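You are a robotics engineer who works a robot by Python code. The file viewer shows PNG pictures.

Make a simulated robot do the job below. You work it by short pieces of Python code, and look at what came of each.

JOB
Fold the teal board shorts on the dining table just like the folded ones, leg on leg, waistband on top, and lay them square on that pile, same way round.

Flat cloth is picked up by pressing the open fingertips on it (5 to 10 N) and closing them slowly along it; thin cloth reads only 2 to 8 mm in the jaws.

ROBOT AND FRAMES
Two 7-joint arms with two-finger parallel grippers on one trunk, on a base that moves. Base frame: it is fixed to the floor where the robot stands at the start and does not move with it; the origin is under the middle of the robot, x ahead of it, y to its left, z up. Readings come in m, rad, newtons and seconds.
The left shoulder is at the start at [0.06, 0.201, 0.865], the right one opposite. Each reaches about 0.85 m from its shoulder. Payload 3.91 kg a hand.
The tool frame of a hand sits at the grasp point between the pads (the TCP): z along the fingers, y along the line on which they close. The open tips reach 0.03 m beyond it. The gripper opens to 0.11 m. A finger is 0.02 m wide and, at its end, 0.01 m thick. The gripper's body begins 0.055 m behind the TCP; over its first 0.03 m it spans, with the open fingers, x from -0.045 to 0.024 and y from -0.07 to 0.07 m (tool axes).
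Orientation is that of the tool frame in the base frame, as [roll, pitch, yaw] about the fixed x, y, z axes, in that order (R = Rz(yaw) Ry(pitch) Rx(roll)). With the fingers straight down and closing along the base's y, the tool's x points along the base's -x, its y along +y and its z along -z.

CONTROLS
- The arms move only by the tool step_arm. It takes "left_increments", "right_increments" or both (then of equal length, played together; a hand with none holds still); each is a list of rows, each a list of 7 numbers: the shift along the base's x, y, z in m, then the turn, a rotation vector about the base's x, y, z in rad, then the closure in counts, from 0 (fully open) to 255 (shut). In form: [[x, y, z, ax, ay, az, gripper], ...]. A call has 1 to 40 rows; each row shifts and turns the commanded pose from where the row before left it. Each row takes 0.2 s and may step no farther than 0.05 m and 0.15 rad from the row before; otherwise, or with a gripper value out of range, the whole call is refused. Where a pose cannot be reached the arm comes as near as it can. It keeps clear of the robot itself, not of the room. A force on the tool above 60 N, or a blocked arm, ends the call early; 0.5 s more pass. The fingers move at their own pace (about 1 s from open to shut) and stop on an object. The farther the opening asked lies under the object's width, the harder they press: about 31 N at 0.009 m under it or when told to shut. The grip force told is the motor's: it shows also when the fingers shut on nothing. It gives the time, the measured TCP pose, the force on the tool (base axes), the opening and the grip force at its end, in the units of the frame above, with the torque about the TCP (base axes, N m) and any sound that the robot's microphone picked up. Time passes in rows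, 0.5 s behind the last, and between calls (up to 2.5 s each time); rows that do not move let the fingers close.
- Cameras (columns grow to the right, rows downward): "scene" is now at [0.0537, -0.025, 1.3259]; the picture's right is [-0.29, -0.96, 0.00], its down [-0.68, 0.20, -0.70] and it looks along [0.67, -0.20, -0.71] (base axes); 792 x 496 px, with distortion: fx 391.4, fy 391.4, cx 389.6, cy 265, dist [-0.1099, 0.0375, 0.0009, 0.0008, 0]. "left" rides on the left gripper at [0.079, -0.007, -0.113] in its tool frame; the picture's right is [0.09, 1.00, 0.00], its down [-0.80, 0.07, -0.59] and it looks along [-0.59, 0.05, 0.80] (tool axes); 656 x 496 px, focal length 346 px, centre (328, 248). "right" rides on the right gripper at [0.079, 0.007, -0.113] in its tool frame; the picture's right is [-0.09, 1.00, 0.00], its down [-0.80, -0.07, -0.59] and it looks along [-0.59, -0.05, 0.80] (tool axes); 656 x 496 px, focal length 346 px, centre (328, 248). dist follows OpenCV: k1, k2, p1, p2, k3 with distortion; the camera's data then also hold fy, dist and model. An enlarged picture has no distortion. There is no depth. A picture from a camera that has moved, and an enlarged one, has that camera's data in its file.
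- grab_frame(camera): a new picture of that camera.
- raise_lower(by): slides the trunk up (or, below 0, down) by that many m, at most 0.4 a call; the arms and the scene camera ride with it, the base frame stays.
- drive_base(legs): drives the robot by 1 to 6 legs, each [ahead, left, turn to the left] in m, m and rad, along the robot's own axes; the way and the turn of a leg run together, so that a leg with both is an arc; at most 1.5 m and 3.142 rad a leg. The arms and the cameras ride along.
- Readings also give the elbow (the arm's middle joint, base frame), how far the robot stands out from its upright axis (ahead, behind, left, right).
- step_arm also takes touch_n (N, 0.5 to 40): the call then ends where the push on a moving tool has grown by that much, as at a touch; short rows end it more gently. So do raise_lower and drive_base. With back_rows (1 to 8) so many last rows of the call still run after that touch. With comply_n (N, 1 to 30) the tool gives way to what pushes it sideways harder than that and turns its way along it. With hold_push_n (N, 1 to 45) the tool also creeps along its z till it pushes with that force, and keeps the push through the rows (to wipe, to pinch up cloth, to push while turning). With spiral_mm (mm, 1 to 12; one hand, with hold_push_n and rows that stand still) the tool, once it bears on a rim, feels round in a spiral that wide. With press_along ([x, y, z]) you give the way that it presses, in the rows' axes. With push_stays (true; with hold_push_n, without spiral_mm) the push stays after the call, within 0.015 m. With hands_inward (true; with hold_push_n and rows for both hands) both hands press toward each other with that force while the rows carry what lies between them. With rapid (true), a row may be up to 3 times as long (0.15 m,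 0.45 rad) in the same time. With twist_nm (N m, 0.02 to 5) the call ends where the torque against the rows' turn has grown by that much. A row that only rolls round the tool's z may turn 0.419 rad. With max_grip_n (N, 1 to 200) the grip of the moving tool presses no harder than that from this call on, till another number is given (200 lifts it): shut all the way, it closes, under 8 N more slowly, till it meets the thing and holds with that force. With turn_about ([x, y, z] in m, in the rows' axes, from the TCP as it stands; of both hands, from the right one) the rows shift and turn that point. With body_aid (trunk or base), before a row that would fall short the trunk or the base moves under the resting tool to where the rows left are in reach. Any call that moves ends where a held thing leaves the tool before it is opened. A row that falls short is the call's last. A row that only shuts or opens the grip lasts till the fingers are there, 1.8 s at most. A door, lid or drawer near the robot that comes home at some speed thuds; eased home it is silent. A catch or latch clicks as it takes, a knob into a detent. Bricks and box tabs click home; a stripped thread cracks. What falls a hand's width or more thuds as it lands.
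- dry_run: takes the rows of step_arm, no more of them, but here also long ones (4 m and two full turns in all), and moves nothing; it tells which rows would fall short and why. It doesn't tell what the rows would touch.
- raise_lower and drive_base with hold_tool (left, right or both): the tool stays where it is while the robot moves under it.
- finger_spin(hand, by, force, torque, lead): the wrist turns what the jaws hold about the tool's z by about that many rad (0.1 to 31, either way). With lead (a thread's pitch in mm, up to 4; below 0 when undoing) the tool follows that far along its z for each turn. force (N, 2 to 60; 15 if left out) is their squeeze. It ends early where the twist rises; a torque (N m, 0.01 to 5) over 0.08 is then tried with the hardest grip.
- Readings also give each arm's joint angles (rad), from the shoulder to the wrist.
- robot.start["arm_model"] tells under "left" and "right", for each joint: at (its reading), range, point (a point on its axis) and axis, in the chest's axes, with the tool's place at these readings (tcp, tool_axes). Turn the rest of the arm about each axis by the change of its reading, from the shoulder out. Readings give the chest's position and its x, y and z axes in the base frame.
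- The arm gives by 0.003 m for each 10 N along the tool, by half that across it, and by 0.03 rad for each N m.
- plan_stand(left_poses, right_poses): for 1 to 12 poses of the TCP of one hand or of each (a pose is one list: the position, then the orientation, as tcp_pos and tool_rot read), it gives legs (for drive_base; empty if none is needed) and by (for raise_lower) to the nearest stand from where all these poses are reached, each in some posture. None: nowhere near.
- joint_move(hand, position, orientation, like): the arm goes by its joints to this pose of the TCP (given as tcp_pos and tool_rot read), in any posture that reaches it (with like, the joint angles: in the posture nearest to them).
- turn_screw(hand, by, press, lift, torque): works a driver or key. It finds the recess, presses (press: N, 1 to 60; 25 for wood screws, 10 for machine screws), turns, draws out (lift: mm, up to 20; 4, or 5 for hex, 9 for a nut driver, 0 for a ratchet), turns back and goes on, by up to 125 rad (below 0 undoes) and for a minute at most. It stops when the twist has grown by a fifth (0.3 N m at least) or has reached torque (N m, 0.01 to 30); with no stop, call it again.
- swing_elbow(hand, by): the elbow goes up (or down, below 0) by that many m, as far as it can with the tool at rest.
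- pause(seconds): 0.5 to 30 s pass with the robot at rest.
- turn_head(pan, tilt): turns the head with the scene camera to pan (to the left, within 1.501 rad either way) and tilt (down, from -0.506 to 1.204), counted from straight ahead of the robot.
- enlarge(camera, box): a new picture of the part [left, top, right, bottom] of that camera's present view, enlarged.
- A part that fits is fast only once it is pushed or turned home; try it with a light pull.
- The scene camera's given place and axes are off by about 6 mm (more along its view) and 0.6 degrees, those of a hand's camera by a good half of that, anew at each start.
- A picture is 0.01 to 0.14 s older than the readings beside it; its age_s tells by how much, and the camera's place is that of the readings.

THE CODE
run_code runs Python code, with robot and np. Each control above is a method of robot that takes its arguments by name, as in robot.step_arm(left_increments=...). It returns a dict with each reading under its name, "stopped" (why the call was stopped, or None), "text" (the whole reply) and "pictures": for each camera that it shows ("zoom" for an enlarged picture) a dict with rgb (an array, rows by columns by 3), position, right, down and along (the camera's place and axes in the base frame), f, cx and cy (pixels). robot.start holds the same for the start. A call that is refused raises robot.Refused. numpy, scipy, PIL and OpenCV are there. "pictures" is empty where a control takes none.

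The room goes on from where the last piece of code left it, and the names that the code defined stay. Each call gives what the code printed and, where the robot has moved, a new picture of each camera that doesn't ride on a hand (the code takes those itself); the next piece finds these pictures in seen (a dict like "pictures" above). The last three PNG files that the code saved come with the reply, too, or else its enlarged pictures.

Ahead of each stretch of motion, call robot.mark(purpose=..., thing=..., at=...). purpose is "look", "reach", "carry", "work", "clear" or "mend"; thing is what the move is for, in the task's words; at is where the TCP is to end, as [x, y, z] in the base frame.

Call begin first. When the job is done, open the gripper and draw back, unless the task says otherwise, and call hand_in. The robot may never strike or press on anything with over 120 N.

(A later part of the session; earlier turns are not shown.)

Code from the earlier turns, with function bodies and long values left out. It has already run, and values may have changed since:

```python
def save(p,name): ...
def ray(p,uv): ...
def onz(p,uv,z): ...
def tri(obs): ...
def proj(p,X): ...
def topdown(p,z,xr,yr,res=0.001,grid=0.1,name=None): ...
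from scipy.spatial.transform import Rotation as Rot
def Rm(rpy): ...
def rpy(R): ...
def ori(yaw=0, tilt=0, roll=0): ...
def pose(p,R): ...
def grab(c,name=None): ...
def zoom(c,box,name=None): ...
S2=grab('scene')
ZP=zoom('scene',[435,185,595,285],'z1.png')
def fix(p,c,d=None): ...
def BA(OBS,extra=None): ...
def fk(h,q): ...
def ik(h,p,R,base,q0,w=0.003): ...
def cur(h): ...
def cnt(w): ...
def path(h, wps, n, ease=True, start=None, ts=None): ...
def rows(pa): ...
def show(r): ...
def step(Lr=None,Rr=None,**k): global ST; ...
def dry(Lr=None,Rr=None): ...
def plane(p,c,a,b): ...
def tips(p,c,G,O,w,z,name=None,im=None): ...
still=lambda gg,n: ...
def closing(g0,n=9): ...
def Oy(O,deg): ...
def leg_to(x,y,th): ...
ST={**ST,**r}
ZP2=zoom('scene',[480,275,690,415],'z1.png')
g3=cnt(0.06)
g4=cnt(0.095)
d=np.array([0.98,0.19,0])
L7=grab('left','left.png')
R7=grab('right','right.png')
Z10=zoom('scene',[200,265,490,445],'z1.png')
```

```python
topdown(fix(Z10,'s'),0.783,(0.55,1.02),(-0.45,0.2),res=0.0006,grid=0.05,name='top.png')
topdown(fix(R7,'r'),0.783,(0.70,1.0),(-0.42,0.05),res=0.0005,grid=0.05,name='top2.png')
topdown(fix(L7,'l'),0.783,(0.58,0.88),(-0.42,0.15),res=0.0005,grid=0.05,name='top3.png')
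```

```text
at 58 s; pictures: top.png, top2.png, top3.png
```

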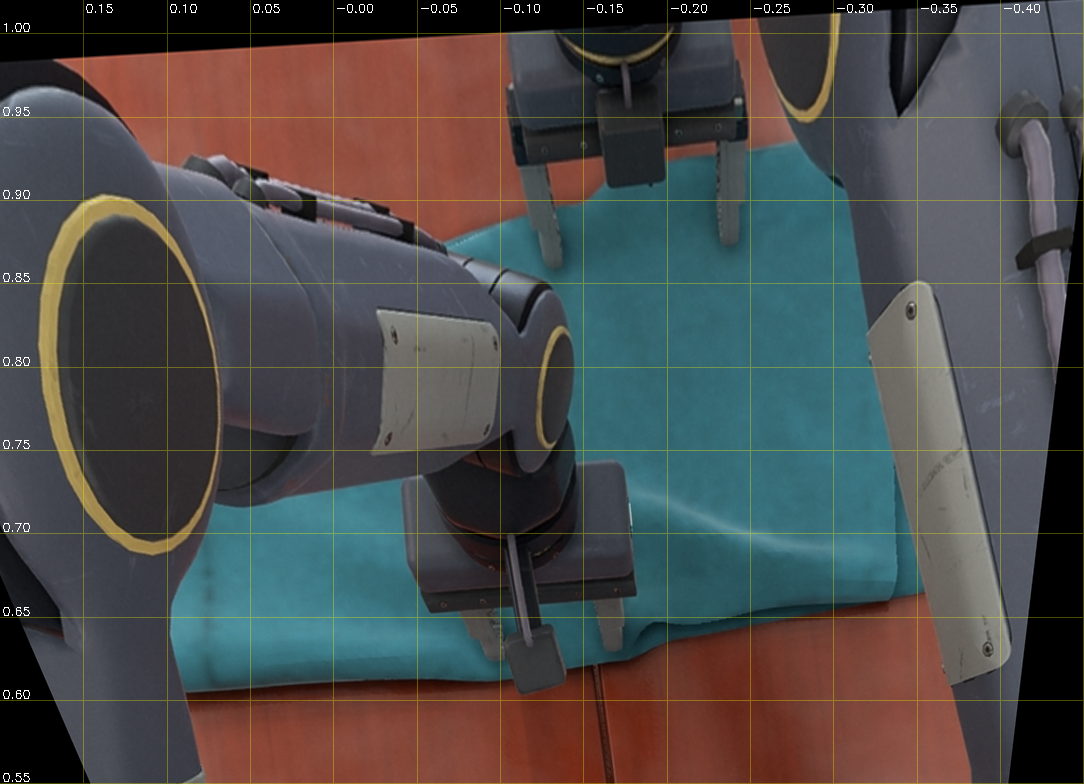

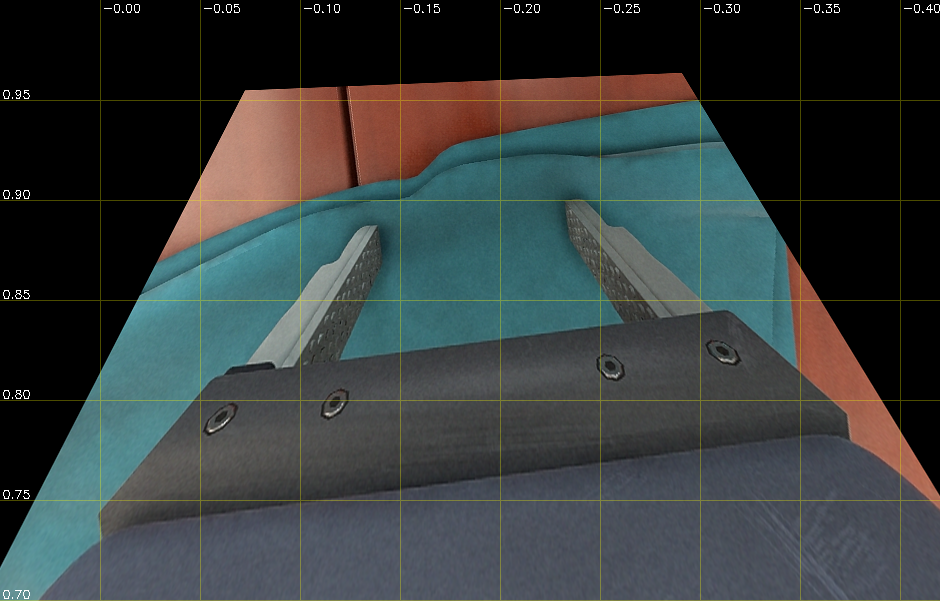

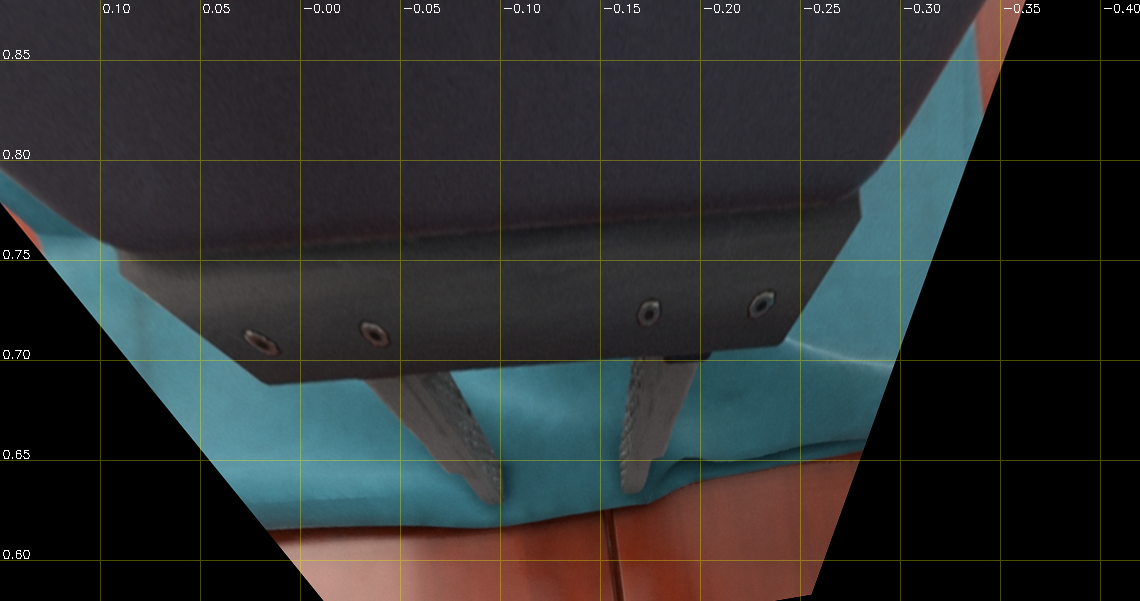

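```python
r=step(None,[list(map(float,d*s))+[0,0,a,g4] for s,a in ((0.003,0.02),(0.004,0.03),(0.003,0.02))],hold_push_n=2)
R8=grab('right','right.png')
Z10=zoom('scene',[200,265,490,445],'z1.png')
zoom('left',[536,330,656,450],'z2.png')
```

```text
t 59.4 stopped None
left [0.6418, -0.1346, 0.811] [3.138, 0.002, -3.058] F [-0.7, 0.3, 5.1] w 0.0597 0.1 q [-0.73, 1.134, -0.279, 1.592, -0.072, 0.627, 0.375] el [0.463, -0.084, 1.269]
right [0.8926, -0.1844, 0.8112] [-3.14, 0.004, 0.202] F [-1.3, -0.5, 2.6] w 0.095 0.2 q [-0.08, 1.272, -0.215, 0.815, -0.162, 1.073, -2.896] el [0.645, -0.304, 1.167]
[0.2117, -0.2412, 0.352] [0.2154, -0.238, 1.065]
>> right joints allow a turn about the tool's z of: [5.236, -0.175]
at 60 s; pictures: scene, right.png, z1.png, z2.png
```

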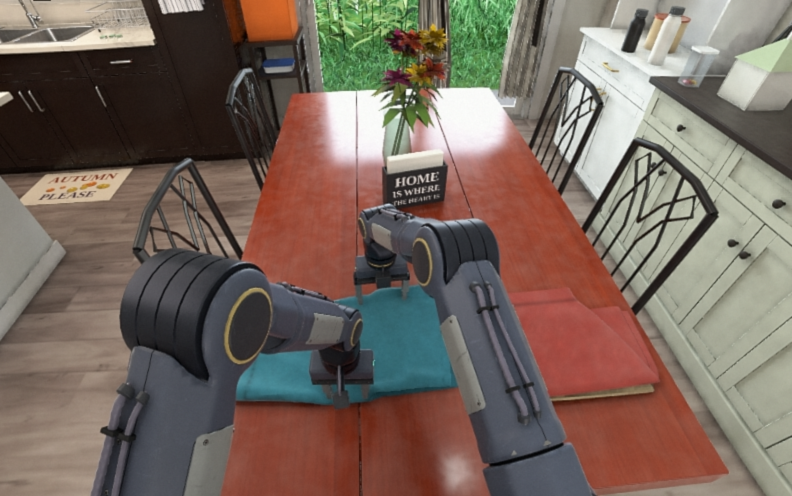

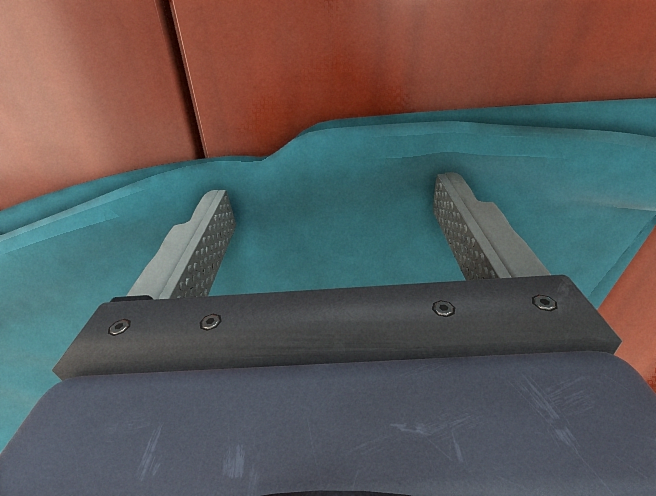

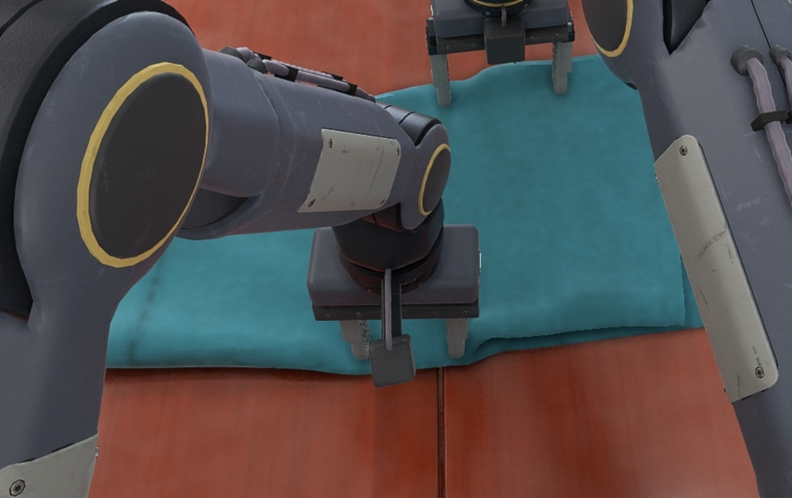

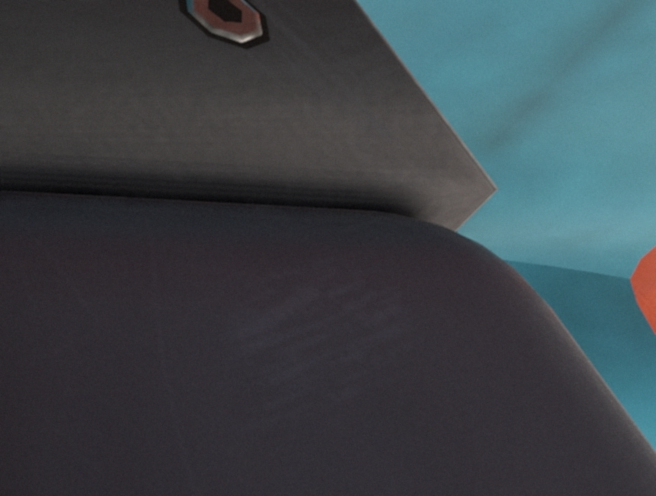

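```python
pR,_=cur('right');g5=cnt(0.085);OR4=ori(185)
G2R=np.array([0.874,-0.124,0.835])
robot.mark(purpose="reach",thing="teal board shorts, outer edge at mid length",at=[0.874,-0.124,0.811])
Rr=rows(path('right',[(pR+[0,0.003,0.025],ori(190),g4),(np.array([0.882,-0.15,0.85]),ori(187),g5),(G2R,OR4,g5)],9,ts=[0.3,0.65,1]))
dry(None,Rr)
r=step(None,Rr)
R8=grab('right');tips(R8,'r',G2R,OR4,0.085,0.783,'right.png')
Z10=zoom('scene',[200,265,490,445],'z1.png')
topdown(fix(R8,'r'),0.783,(0.70,1.0),(-0.42,0.18),res=0.0006,grid=0.05,name='top2.png')
```

```text
max step 0.0179 0.022
every row is in reach
t 61.9 stopped None
left [0.6418, -0.1341, 0.8109] [3.14, 0.002, -3.06] F [-1.2, -0.8, 5.3] w 0.0597 0.1 q [-0.728, 1.133, -0.278, 1.593, -0.072, 0.625, 0.374] el [0.463, -0.083, 1.27]
right [0.8747, -0.1234, 0.8347] [-3.14, -0.002, 0.089] F [-0.1, -0.1, 0.1] w 0.0847 0.0 q [-0.19, 1.297, -0.22, 0.763, -0.15, 1.133, -2.684] el [0.63, -0.271, 1.172]
[0.2117, -0.2412, 0.352] [0.2156, -0.2379, 1.065]
>> right joints allow a turn about the tool's z of: [4.363, -0.349]
at 62 s; pictures: scene, right.png, z1.png, top2.png
```

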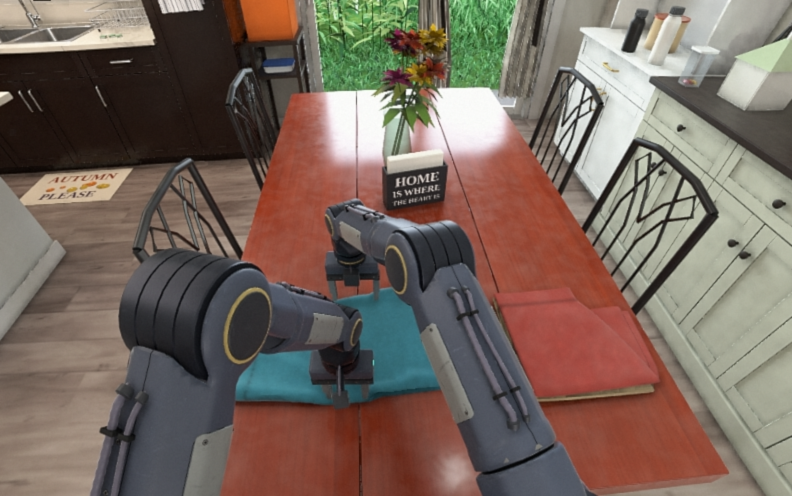

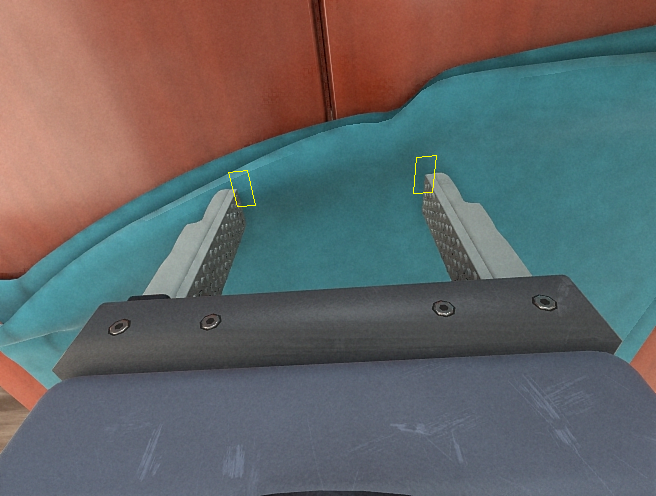

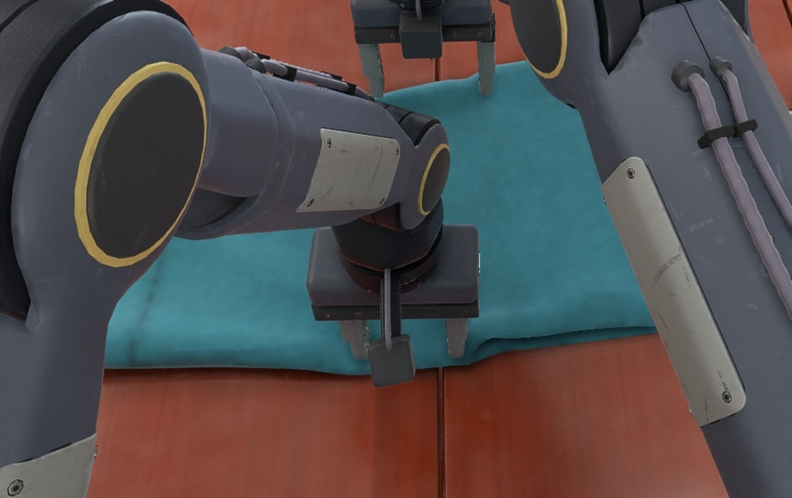

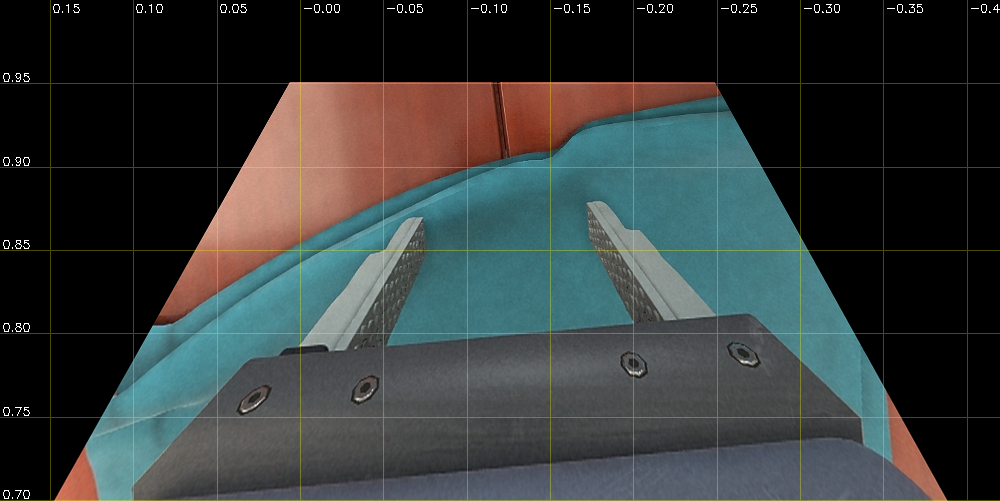

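```python
zoom('right',[0,230,200,400],'z1.png')
G2R=np.array([0.871,-0.124,0.814])
r=step(None,rows(path('right',[(G2R,OR4,g5)],4)))
r=step(still(g3,6),still(g5,6),hold_push_n=8)
R8=grab('right','right.png');L8=grab('left','left.png')
```

```text
max step 0.0065 0.001
t 63.1 stopped None
left [0.6418, -0.1341, 0.8109] [3.14, 0.002, -3.06] F [-1.2, -0.6, 5.4] w 0.0597 0.1 q [-0.728, 1.133, -0.278, 1.593, -0.072, 0.625, 0.374] el [0.463, -0.083, 1.27]
right [0.8712, -0.1244, 0.8138] [-3.14, -0.002, 0.089] F [0.1, -0.2, 0.2] w 0.0847 0.0 q [-0.182, 1.319, -0.216, 0.782, -0.155, 1.087, -2.681] el [0.632, -0.27, 1.164]
[0.2117, -0.2412, 0.352] [0.2156, -0.2379, 1.065]
>> right joints allow a turn about the tool's z of: [4.014, -0.349]
t 64.5 stopped None
left [0.6418, -0.1345, 0.8104] [3.142, 0.002, -3.058] F [-1.4, 0.7, 10.1] w 0.0593 0.1 q [-0.726, 1.136, -0.276, 1.59, -0.072, 0.625, 0.374] el [0.464, -0.083, 1.269]
right [0.8714, -0.1243, 0.8101] [-3.14, -0.003, 0.089] F [-1.9, -1.2, 8.8] w 0.0847 0.1 q [-0.176, 1.333, -0.215, 0.77, -0.157, 1.087, -2.681] el [0.633, -0.269, 1.16]
[0.2117, -0.2413, 0.352] [0.2145, -0.2381, 1.065]
>> left joints allow a turn about the tool's z of: [4.014, -3.316]
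>> right joints allow a turn about the tool's z of: [4.014, -0.349]
at 64 s; pictures: scene, z1.png, right.png, left.png
```

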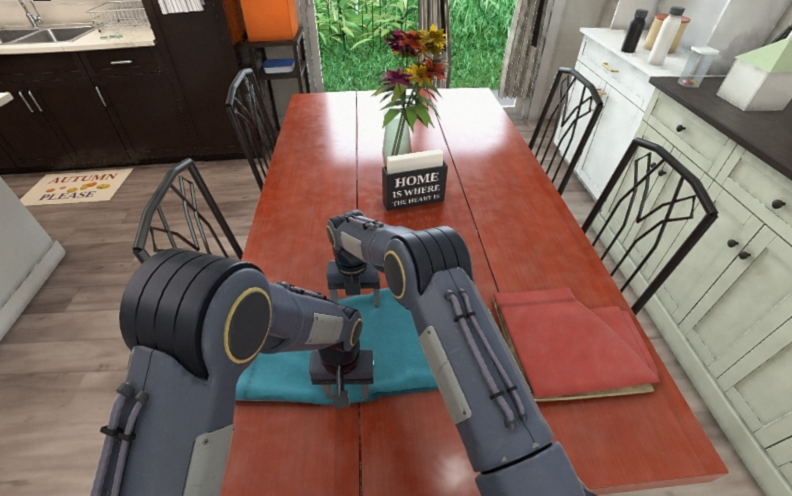

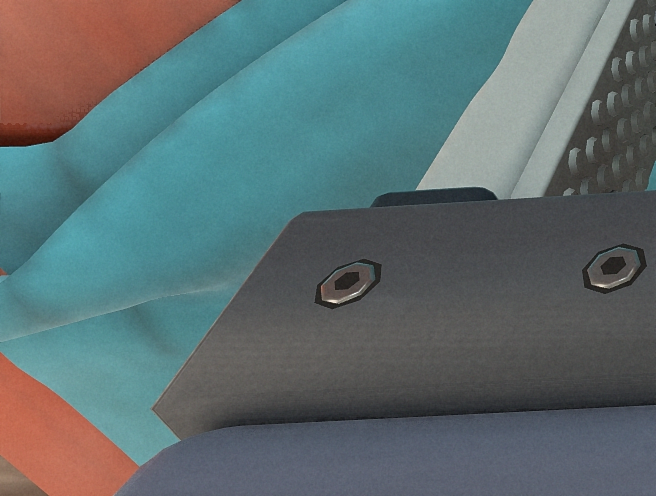

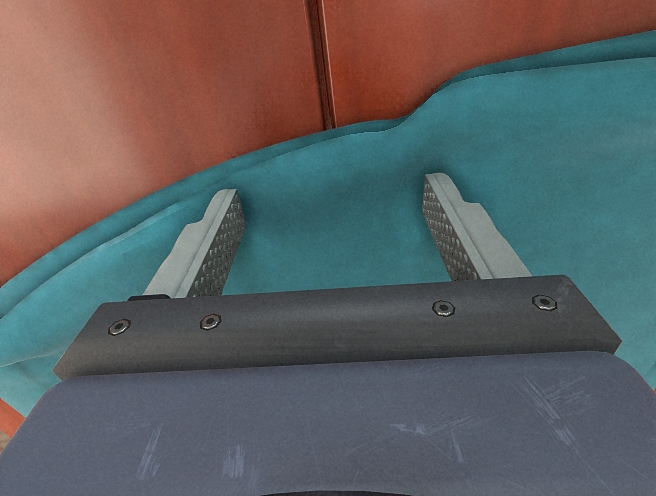

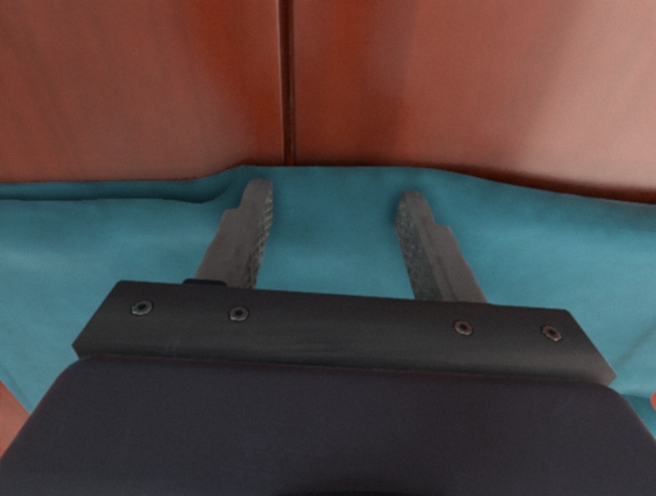

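```python
robot.mark(purpose="work",thing="teal board shorts, pinch at mid length",at=[0.871,-0.124,0.810])
r=step(closing(g3,9),closing(g5,9),hold_push_n=8)
R8=grab('right','right.png');L8=grab('left','left.png')
zoom('right',[230,80,430,240],'z1.png')
```

```text
t 68.4 stopped None
left [0.6432, -0.1342, 0.8105] [3.138, 0.009, -3.053] F [1.2, 0.3, 8.3] w 0.0076 23.3 q [-0.73, 1.138, -0.281, 1.59, -0.072, 0.621, 0.38] el [0.464, -0.084, 1.269]
right [0.871, -0.1235, 0.8103] [3.138, -0.005, 0.087] F [-2.3, -0.2, 7.5] w 0.0072 18.7 q [-0.18, 1.33, -0.216, 0.775, -0.161, 1.086, -2.674] el [0.632, -0.268, 1.161]
[0.2117, -0.2412, 0.352] [0.2149, -0.2379, 1.0649]
>> left joints allow a turn about the tool's z of: [4.014, -3.316]
>> right joints allow a turn about the tool's z of: [4.014, -0.349]
at 68 s; pictures: scene, right.png, left.png, z1.png
```

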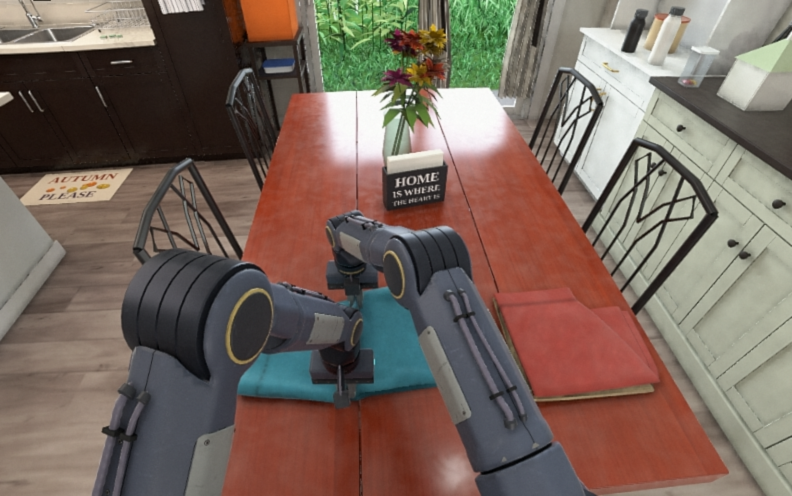

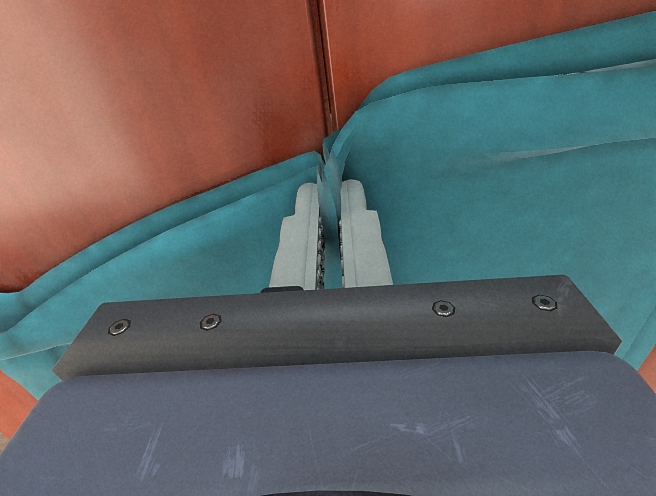

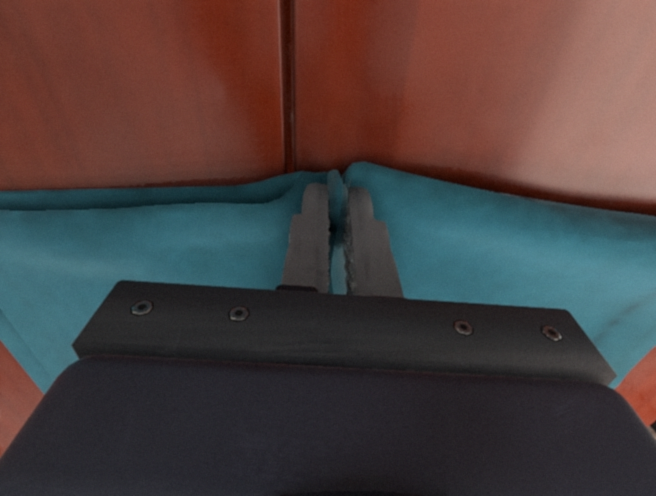

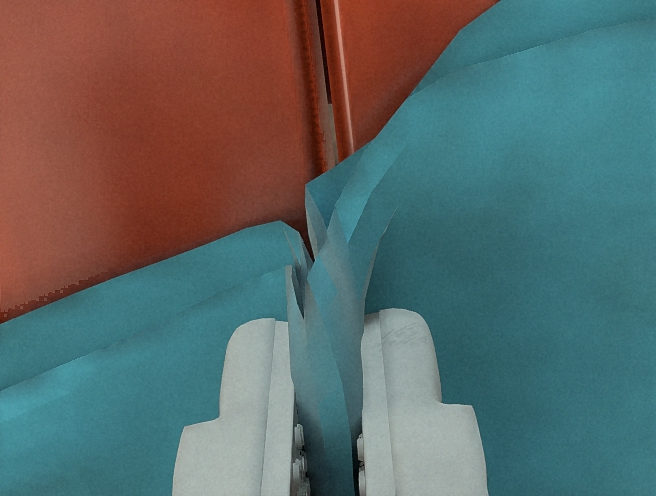

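```python
ZP3=zoom('scene',[480,275,690,415],'z2.png')
pL,_=cur('left');pR,_=cur('right')
robot.mark(purpose="carry",thing="teal board shorts, lift at mid length",at=[0.80,-0.29,1.07])
OL3=ori(4.5);OR4=ori(184.5)
Lr=rows(path('left',[(pL+[0,0,0.07],OL3,255)],7));Rr=rows(path('right',[(pR+[0,0,0.07],OR4,255)],7))
r=step(Lr,Rr)
R8=grab('right','right.png');L8=grab('left','left.png')
```

```text
max step 0.0131 0.003
max step 0.0131 0.002
t 70.2 stopped None
left [0.6421, -0.1339, 0.8775] [3.14, -0.002, -3.06] F [1.5, 0.0, -0.6] w 0.0068 21.8 q [-0.771, 0.988, -0.284, 1.6, -0.08, 0.773, 0.379] el [0.431, -0.072, 1.307]
right [0.8705, -0.1244, 0.8762] [-3.136, -0.002, 0.078] F [-1.2, 0.0, -0.9] w 0.0068 18.2 q [-0.213, 1.211, -0.202, 0.803, -0.166, 1.182, -2.665] el [0.622, -0.279, 1.2]
[0.2117, -0.2412, 0.352] [0.2159, -0.2378, 1.0649]
>> left joints allow a turn about the tool's z of: [4.014, -3.316]
>> right joints allow a turn about the tool's z of: [4.014, -0.349]
at 70 s; pictures: scene, z2.png, right.png, left.png
```

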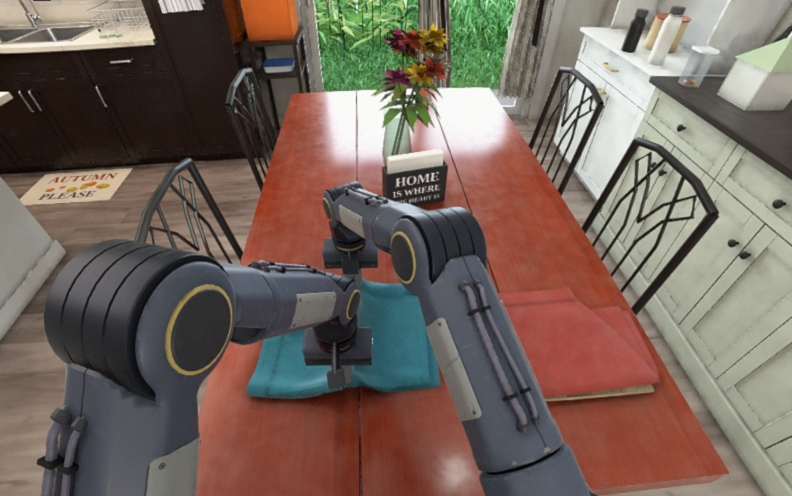

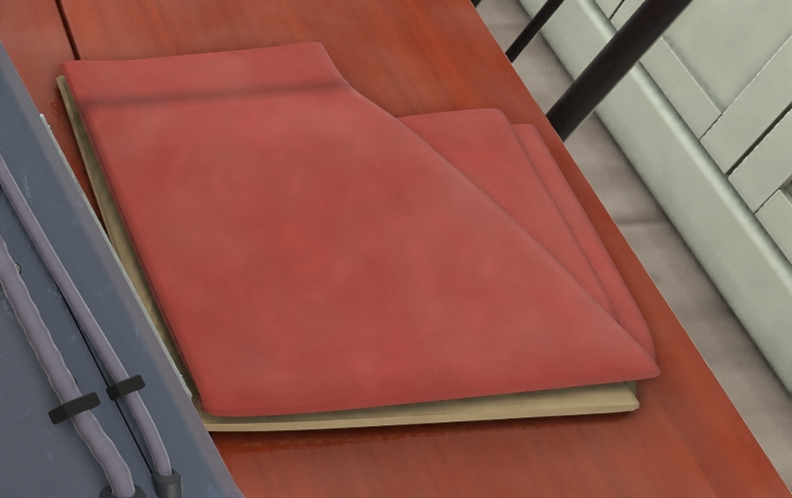

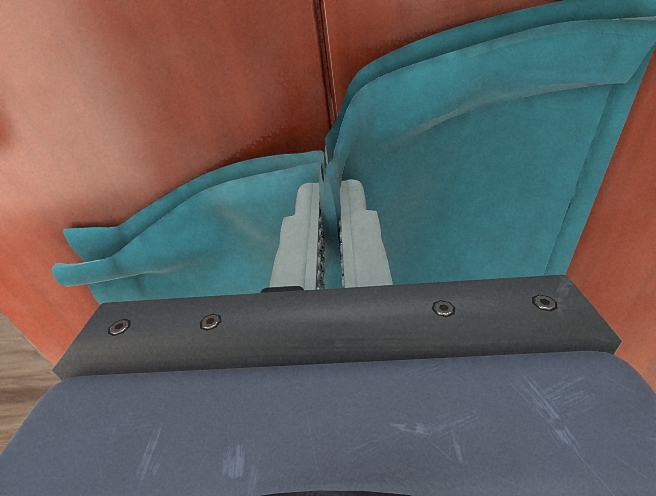

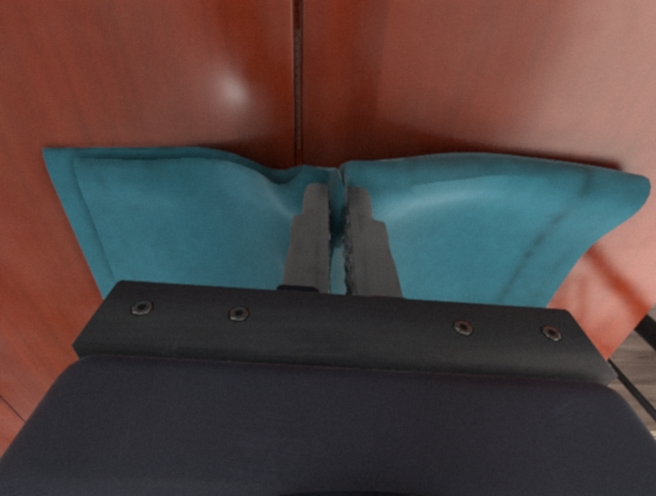

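```python
a,b_=fix(ZP,'s'),fix(ZP3,'s')
for k,u,v in [('red near-left',(328,408),(212,410)),('red near-right',(711,265),(660,371)),('red far-left',(55,141),(66,62)),('red waist right',(302,64),(321,42)),('hem top',(490,85),(500,109)),('hem low',(524,92),(531,124)),('tan nl',(297,436),(180,425)),('tan nr',(702,305),(638,405))]:
    vv=b_ if k!='tan nl' else fix(ZP2,'s')
    X,e=tri([(a,u),(vv,v)]);print(k,X,np.round(e,4),'| z=.80:',onz(a,u,0.80)[:2],onz(vv,v,0.80)[:2])
# table features for comparison
print('table',onz(fix(seen['scene'],'s'),(729,474),0.773),onz(fix(S2,'s'),(636,281),0.773))
topdown(b_,0.803,(0.58,1.02),(-0.88,-0.38),res=0.0005,grid=0.05,name='top.png')
```

```text
red near-left [ 0.6466 -0.5012  0.8002] [0.0014 0.0014] | z=.80: [ 0.6478 -0.5004] [ 0.6456 -0.5022]
red near-right [ 0.6866 -0.7667  0.8003] [0.001 0.001] | z=.80: [ 0.6874 -0.7662] [ 0.6861 -0.7678]
red far-left [ 0.9077 -0.4523  0.7975] [0.0008 0.0008] | z=.80: [ 0.9056 -0.4504] [ 0.9047 -0.452 ]
red waist right [ 0.9414 -0.6412  0.7937] [0.0009 0.0009] | z=.80: [ 0.9345 -0.6353] [ 0.9348 -0.6382]
hem top [ 0.8899 -0.7515  0.789 ] [0.0015 0.0015] | z=.80: [ 0.8785 -0.7395] [ 0.8795 -0.7448]
hem low [ 0.878  -0.769   0.7881] [0.0011 0.0011] | z=.80: [ 0.8655 -0.7561] [ 0.8675 -0.7611]
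tan nl [ 0.644  -0.4856  0.7854] [0.0023 0.0023] | z=.80: [ 0.634  -0.4749] [ 0.6351 -0.4823]
tan nr [ 0.6726 -0.7567  0.7842] [0.0006 0.0006] | z=.80: [ 0.6597 -0.7402] [ 0.6637 -0.746 ]
table [ 0.5171 -0.84    0.773 ] [ 0.5208 -0.8366  0.773 ]
at 70 s; pictures: top.png
```

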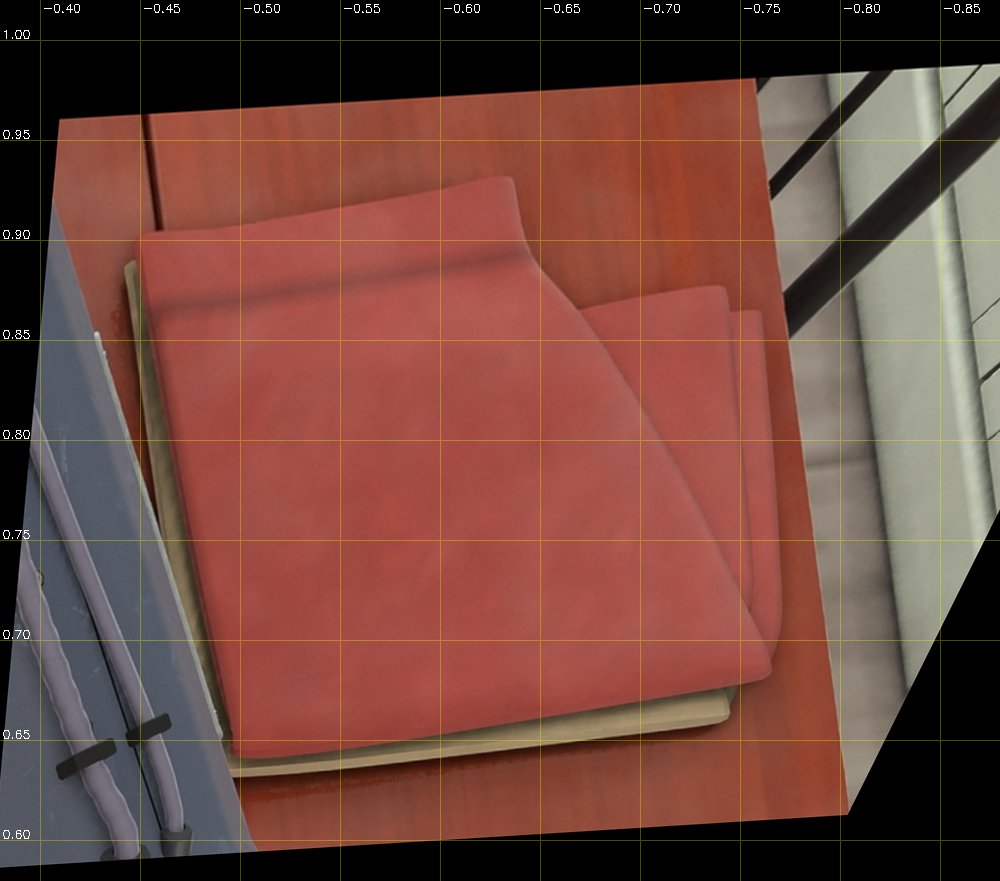

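```python
PA=np.array([0.644,-0.496,0.803]);PH=9.0
e1=np.array([np.cos(np.radians(PH)),np.sin(np.radians(PH)),0]);e2=np.array([-e1[1],e1[0],0]);ez=np.array([0,0,1.])
D=np.linalg.norm((cur('right')[0]-cur('left')[0])[:2]);print('D',D, np.degrees(np.arctan2(*(cur('right')[0]-cur('left')[0])[1::-1])))
LAT={'left':-0.017,'right':-0.017-D}
def lay(h,s,hh,tilt):
    O=Rot.from_rotvec(-e2*np.radians(tilt)).as_matrix()@ori(PH-90+1.8 if h=='left' else PH+90+1.8)
    tip=PA+e1*s+e2*LAT[h]+ez*hh
    return tip-0.03*O[:,2],O
print(lay('left',0.05,0.02,55)[1])
WP=[(0.31,0.25,30),(0.26,0.19,35),(0.17,0.11,42),(0.09,0.045,50),(0.043,0.02,55),(-0.02,0.035,55)]
for b in [(0.21,-0.69,0.157),(0.23,-0.66,0.157),(0.22,-0.58,0.0),(0.21,-0.5,-0.15),(0.19,-0.7,0.157)]:
    print(b)
    for h,q in [('left',np.array([-0.1,1.0,0,1.2,-0.4,0.9,-1.4])),('right',np.array([-0.1,1.0,-0.4,1.2,0.2,0.9,-1.6]))]:
        for w in WP:
            p,O=lay(h,*w);q,e,eo,el=ik(h,p,O,b+(1.065,),q)
            if w in (WP[0],WP[2],WP[4],WP[5]): print('  ',h,w,np.round(q,2),round(e,4),np.round(el,2))
```

```text
D 0.2285974846755756 2.3817703107762207
[[-0.1742  0.5613  0.8091]
 [ 0.9844  0.1207  0.1281]
 [-0.0257  0.8187 -0.5736]]
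(0.21, -0.69, 0.157)
   left (0.31, 0.25, 30) [-0.27  1.1  -0.04  0.5  -0.43  1.12 -1.27] 0.0001 [ 0.53 -0.46  1.24]
   left (0.17, 0.11, 42) [-0.31  0.79 -0.11  1.72 -1.69  0.36  0.15] 0.0002 [ 0.46 -0.43  1.31]
   left (0.043, 0.02, 55) [-0.03  1.04  0.18  2.22 -2.72  1.16  1.06] 0.0 [ 0.52 -0.39  1.23]
   left (-0.02, 0.035, 55) [-0.07  1.03  0.22  2.42 -2.68  1.35  1.14] 0.0 [ 0.52 -0.4   1.24]
   right (0.31, 0.25, 30) [-0.36  1.11 -0.51  0.52  0.05  1.09 -1.49] 0.0001 [ 0.57 -0.79  1.24]
   right (0.17, 0.11, 42) [-0.67  0.89 -0.67  1.73  0.06 -0.01 -1.42] 0.0 [ 0.49 -0.77  1.32]
   right (0.043, 0.02, 55) [-0.73  1.17 -0.6   2.24  0.23 -0.92 -1.32] 0.0 [ 0.51 -0.7   1.26]
   right (-0.02, 0.035, 55) [-0.81  1.15 -0.56  2.44  0.31 -1.06 -1.29] 0.0 [ 0.48 -0.69  1.27]
(0.23, -0.66, 0.157)
   left (0.31, 0.25, 30) [-0.33  1.01 -0.07  0.69 -0.46  1.05 -1.18] 0.0 [ 0.53 -0.43  1.27]
   left (0.17, 0.11, 42) [-0.36  0.78 -0.07  1.79 -1.75  0.43  0.27] 0.0002 [ 0.48 -0.41  1.32]
   left (0.043, 0.02, 55) [-0.18  1.07  0.15  2.26 -2.63  1.23  1.16] 0.0 [ 0.54 -0.4   1.24]
   left (-0.02, 0.035, 55) [-0.25  1.09  0.2   2.44 -2.55  1.42  1.25] 0.0 [ 0.55 -0.42  1.24]
   right (0.31, 0.25, 30) [-0.39  0.97 -0.51  0.77  0.03  0.97 -1.53] 0.0 [ 0.57 -0.78  1.28]
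   right (0.17, 0.11, 42) [-0.63  0.81 -0.66  1.85  0.04 -0.07 -1.47] 0.0 [ 0.51 -0.76  1.33]
   right (0.043, 0.02, 55) [-0.61  1.13 -0.56  2.34  0.17 -1.05 -1.37] 0.0 [ 0.55 -0.7   1.26]
   right (-0.02, 0.035, 55) [-0.67  1.13 -0.52  2.54  0.24 -1.23 -1.34] 0.0 [ 0.54 -0.68  1.27]
(0.22, -0.58, 0.0)
   left (0.31, 0.25, 30) [-0.34  0.95 -0.14  0.8  -0.48  1.02 -1.02] 0.0 [ 0.54 -0.4   1.28]
   left (0.17, 0.11, 42) [-0.94  1.01 -0.86  1.8  -0.43  0.04 -0.52] 0.0001 [ 0.45 -0.53  1.31]
   left (0.043, 0.02, 55) [-0.6   1.11 -0.13  2.21 -2.35  1.08  1.44] 0.0 [ 0.53 -0.49  1.26]
   left (-0.02, 0.035, 55) [-0.71  1.11 -0.04  2.36 -2.22  1.2   1.53] 0.0 [ 0.51 -0.51  1.28]
   right (0.31, 0.25, 30) [-0.33  1.1  -0.45  0.52  0.07  1.09 -1.66] 0.0001 [ 0.56 -0.74  1.24]
   right (0.17, 0.11, 42) [-0.43  0.78 -0.44  1.74  0.03 -0.03 -1.7 ] 0.0 [ 0.49 -0.77  1.32]
   right (0.043, 0.02, 55) [-0.28  0.98 -0.37  2.26 -0.07 -1.   -1.66] 0.0 [ 0.55 -0.77  1.27]
   right (-0.02, 0.035, 55) [-0.27  0.94 -0.39  2.47 -0.09 -1.18 -1.67] 0.0 [ 0.54 -0.78  1.28]
(0.21, -0.5, -0.15)
   left (0.31, 0.25, 30) [-0.34  0.94 -0.2   0.81 -0.49  1.04 -0.9 ] 0.0 [ 0.55 -0.36  1.28]
   left (0.17, 0.11, 42) [-0.96  1.04 -0.88  1.76 -0.54  0.15 -0.27] 0.0001 [ 0.44 -0.5   1.31]
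   left (0.043, 0.02, 55) [-0.88  1.18 -0.33  2.11 -2.07  0.87  1.51] 0.0 [ 0.47 -0.52  1.27]
   left (-0.02, 0.035, 55) [-1.01  1.15 -0.23  2.22 -1.91  0.95  1.54] 0.0 [ 0.43 -0.53  1.28]
   right (0.31, 0.25, 30) [-0.25  1.32 -0.43  0.06  0.15  1.29 -1.76] 0.0091 [ 0.56 -0.71  1.17]
   right (0.17, 0.11, 42) [-0.26  0.82 -0.23  1.58  0.09  0.08 -1.97] 0.0 [ 0.47 -0.76  1.3 ]
   right (0.043, 0.02, 55) [ 0.08  0.9  -0.08  2.11 -0.25 -0.78 -1.92] 0.0 [ 0.48 -0.84  1.26]
   right (-0.02, 0.035, 55) [ 0.14  0.81 -0.11  2.32 -0.32 -0.9  -1.93] 0.0 [ 0.46 -0.85  1.27]
(0.19, -0.7, 0.157)
   left (0.31, 0.25, 30) [-0.24  1.27 -0.02  0.14 -0.42  1.28 -1.37] 0.0005 [ 0.53 -0.48  1.19]
   left (0.17, 0.11, 42) [-0.63  0.92 -0.63  1.64 -0.38  0.05 -0.92] 0.0001 [ 0.44 -0.54  1.31]
   left (0.043, 0.02, 55) [-0.9   1.31 -0.8   2.17  0.13 -0.8  -0.96] 0.0 [ 0.45 -0.67  1.24]
   left (-0.02, 0.035, 55) [-1.02  1.28 -0.77  2.37  0.21 -0.91 -0.95] 0.0 [ 0.42 -0.69  1.25]
   right (0.31, 0.25, 30) [-0.27  1.28 -0.51  0.15  0.08  1.27 -1.47] 0.0005 [ 0.58 -0.79  1.19]
   right (0.17, 0.11, 42) [-0.64  0.93 -0.66  1.64  0.07  0.04 -1.42] 0.0 [ 0.48 -0.77  1.31]
   right (0.043, 0.02, 55) [-0.73  1.17 -0.61  2.17  0.23 -0.85 -1.33] 0.0 [ 0.49 -0.71  1.26]
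   right (-0.02, 0.035, 55) [-0.82  1.14 -0.58  2.37  0.3  -0.98 -1.31] 0.0 [ 0.46 -0.7   1.28]
at 70 s; pictures: none, as the robot has not moved
```

```python
B2=(0.215,-0.62,0.08)
WP=[(0.31,0.25,25),(0.26,0.19,23),(0.17,0.11,20),(0.09,0.045,17),(0.043,0.02,15),(0.0,0.06,12)]
for h,q in [('left',np.array([-0.1,1.0,0,1.2,-0.4,0.9,-1.4])),('right',np.array([-0.1,1.0,-0.4,1.2,0.2,0.9,-1.6]))]:
    for w in WP:
        p,O=lay(h,*w);q,e,eo,el=ik(h,p,O,B2+(1.065,),q);print('  ',h,w,np.round(q,2),round(e,4),np.round(el,2))
pL,RL=cur('left');pR,RR_=cur('right');C0=(pL+pR)/2;hv=(pR-pL)/2;hv[2]=0
a0=np.degrees(np.arctan2(hv[1],hv[0]));a1=PH-90+np.degrees(0.352-B2[2]);print(a0,a1)
n=22;s=np.linspace(0,1,n+1)
sm=lambda x:np.clip(x,0,1)**2*(3-2*np.clip(x,0,1))
zz=C0[2]+(1.085-C0[2])*(0.3*np.clip(s/0.75,0,1)+0.7*sm(s/0.75));ang=(a1-a0)*sm((s-0.2)/0.8)
C1=np.array([0.785,-0.10]);cc=C0[:2]+np.outer(sm((s-0.35)/0.65),C1-C0[:2])
def pair(sign,O):
    Pp=[];Rr_=[]
    for i in range(n+1):
        Rz=Rot.from_euler('z',ang[i],degrees=True).as_matrix()
        Pp.append(np.r_[cc[i],zz[i]]+sign*Rz@hv);Rr_.append(Rz@O)
    return np.array(Pp),np.array(Rr_),np.full(n+1,255)
Lr=rows(pair(-1,RL));Rr=rows(pair(1,RR_));dry(Lr,Rr)
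```

```text
left (0.31, 0.25, 25) [-0.3   1.12 -0.06  0.45 -0.43  1.26 -1.19] 0.0001 [ 0.55 -0.42  1.24]
   left (0.26, 0.19, 23) [-0.32  0.95 -0.09  0.95 -0.46  0.98 -1.05] 0.0 [ 0.52 -0.41  1.28]
   left (0.17, 0.11, 20) [-0.4   0.85 -0.18  1.43 -0.51  0.68 -0.86] 0.0 [ 0.49 -0.41  1.31]
   left (0.09, 0.045, 17) [-0.5   0.86 -0.28  1.73 -0.55  0.45 -0.7 ] 0.0 [ 0.48 -0.44  1.31]
   left (0.043, 0.02, 15) [-0.57  0.88 -0.33  1.87 -0.56  0.35 -0.62] 0.0 [ 0.48 -0.45  1.32]
   left (0.0, 0.06, 12) [-0.62  0.72 -0.29  1.98 -0.52  0.46 -0.63] 0.0 [ 0.44 -0.43  1.35]
   right (0.31, 0.25, 25) [-0.27  1.18 -0.48  0.3   0.09  1.3  -1.59] 0.0002 [ 0.59 -0.76  1.22]
   right (0.26, 0.19, 23) [-0.38  0.99 -0.49  0.89  0.06  0.95 -1.6 ] 0.0001 [ 0.55 -0.76  1.28]
   right (0.17, 0.11, 20) [-0.46  0.87 -0.51  1.41  0.04  0.62 -1.6 ] 0.0 [ 0.52 -0.76  1.31]
   right (0.09, 0.045, 17) [-0.48  0.85 -0.51  1.73  0.05  0.38 -1.6 ] 0.0 [ 0.51 -0.77  1.32]
   right (0.043, 0.02, 15) [-0.48  0.84 -0.51  1.88  0.05  0.27 -1.6 ] 0.0 [ 0.51 -0.77  1.32]
   right (0.0, 0.06, 12) [-0.6   0.69 -0.59  2.    0.01  0.38 -1.57] 0.0 [ 0.46 -0.78  1.35]
2.3817703107762207 -65.41554797244162
max step 0.0206 0.101
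max step 0.0186 0.101
every row is in reach
at 70 s; pictures: scene
```

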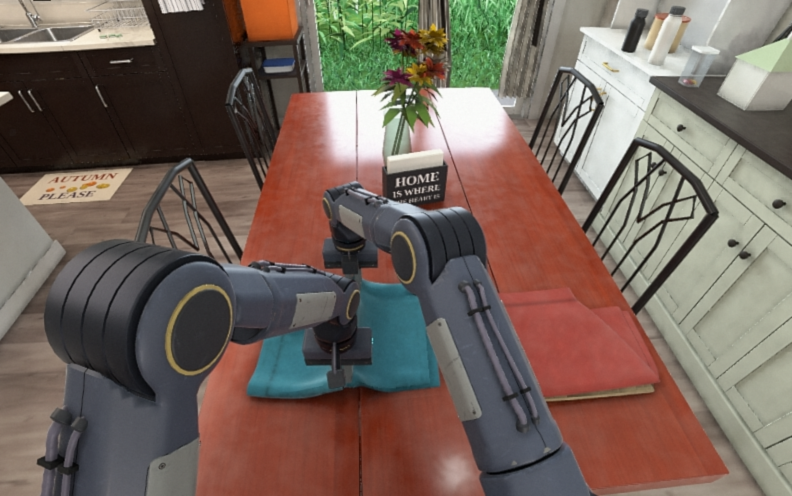

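```python
robot.mark(purpose="carry",thing="teal board shorts, lift and turn toward the pile",at=[0.833,-0.204,1.085])
r=step(Lr,Rr)
R9=grab('right','right.png');L9=grab('left','left.png')
Z11=zoom('scene',[230,160,490,380],'z1.png')
```

```text
t 75.1 stopped None
left [0.7375, 0.0044, 1.0852] [-3.138, -0.005, 2.038] F [0.9, -1.6, -1.1] w 0.0068 21.2 q [-0.431, 0.853, -0.044, 0.923, -0.293, 1.513, -1.018] el [0.425, 0.029, 1.311]
right [0.8337, -0.2036, 1.0836] [-3.138, 0.005, -1.101] F [-0.8, 1.5, -1.3] w 0.0068 18.6 q [-0.38, 0.777, -0.442, 0.965, -0.04, 1.463, -1.628] el [0.545, -0.33, 1.322]
[0.2117, -0.2412, 0.352] [0.216, -0.2376, 1.0654]
>> left joints allow a turn about the tool's z of: [2.094, -4.363]
>> right joints allow a turn about the tool's z of: [5.061, -1.571]
at 76 s; pictures: scene, right.png, left.png, z1.png
```

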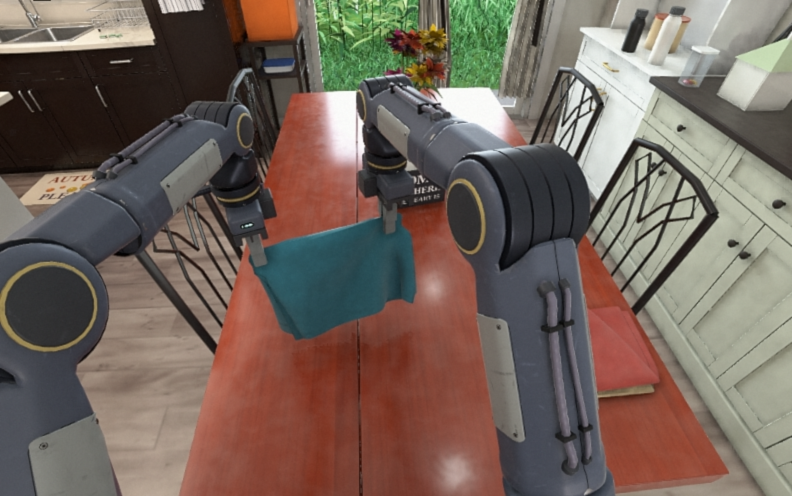

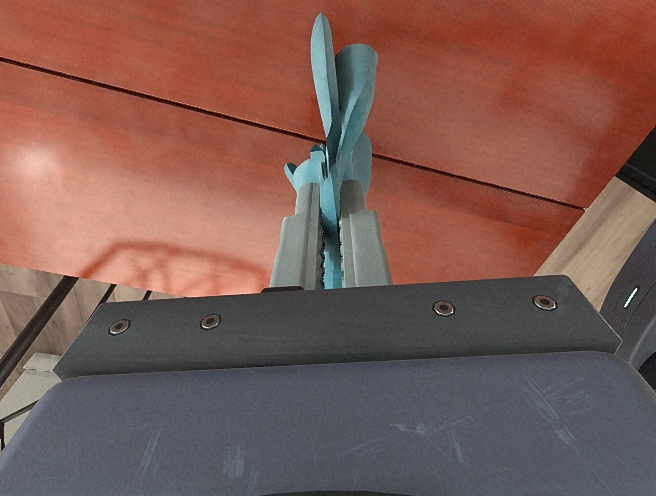

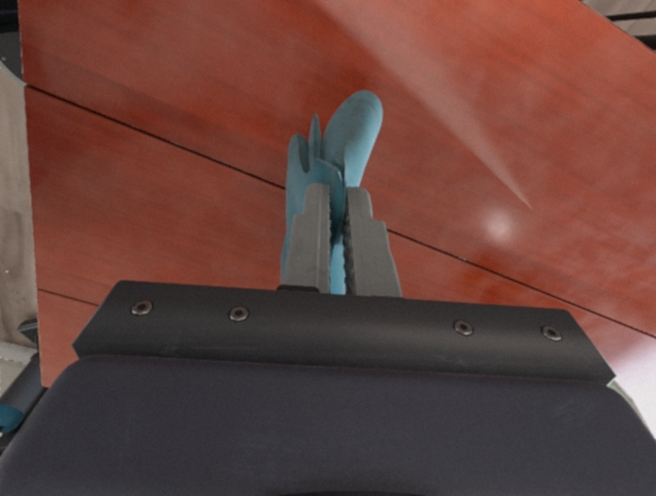

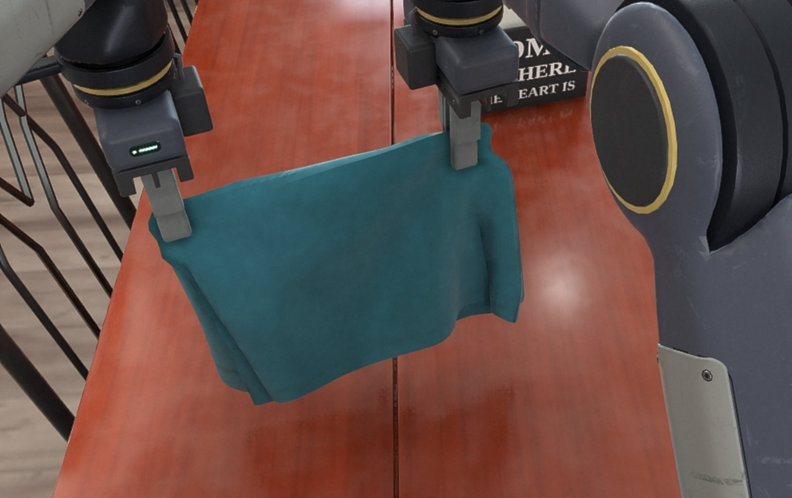

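```python
zoom('right',[220,0,460,200],'z2.png')
lg=leg_to(*B2);print(lg)
robot.mark(purpose="carry",thing="teal board shorts, to the pile",at=[0.82,-0.75,1.085])
r=robot.drive_base(legs=[lg]);ST={**ST,**r};show(r);print(r['stands out'])
R9=grab('right','right.png');L9=grab('left','left.png')
```

```text
[-0.07820358030800528, -0.37185015774072117, -0.27199999999999996]
t 79.5 stopped None
left [0.7882, -0.5221, 1.0853] [-3.14, -0.007, 1.77] F [0.2, -1.2, -1.2] w 0.0068 21.3 q [-0.433, 0.853, -0.044, 0.922, -0.293, 1.513, -1.018] el [0.493, -0.415, 1.311]
right [0.8255, -0.7478, 1.0836] [-3.14, 0.004, -1.375] F [-0.4, 1.5, -1.3] w 0.0068 18.5 q [-0.382, 0.778, -0.443, 0.963, -0.04, 1.464, -1.623] el [0.514, -0.793, 1.322]
[0.2162, -0.616, 0.085] [0.221, -0.6167, 1.0654]
[0.65, 0.29, 0.29, 0.29]
at 80 s; pictures: scene, z2.png, right.png, left.png
```

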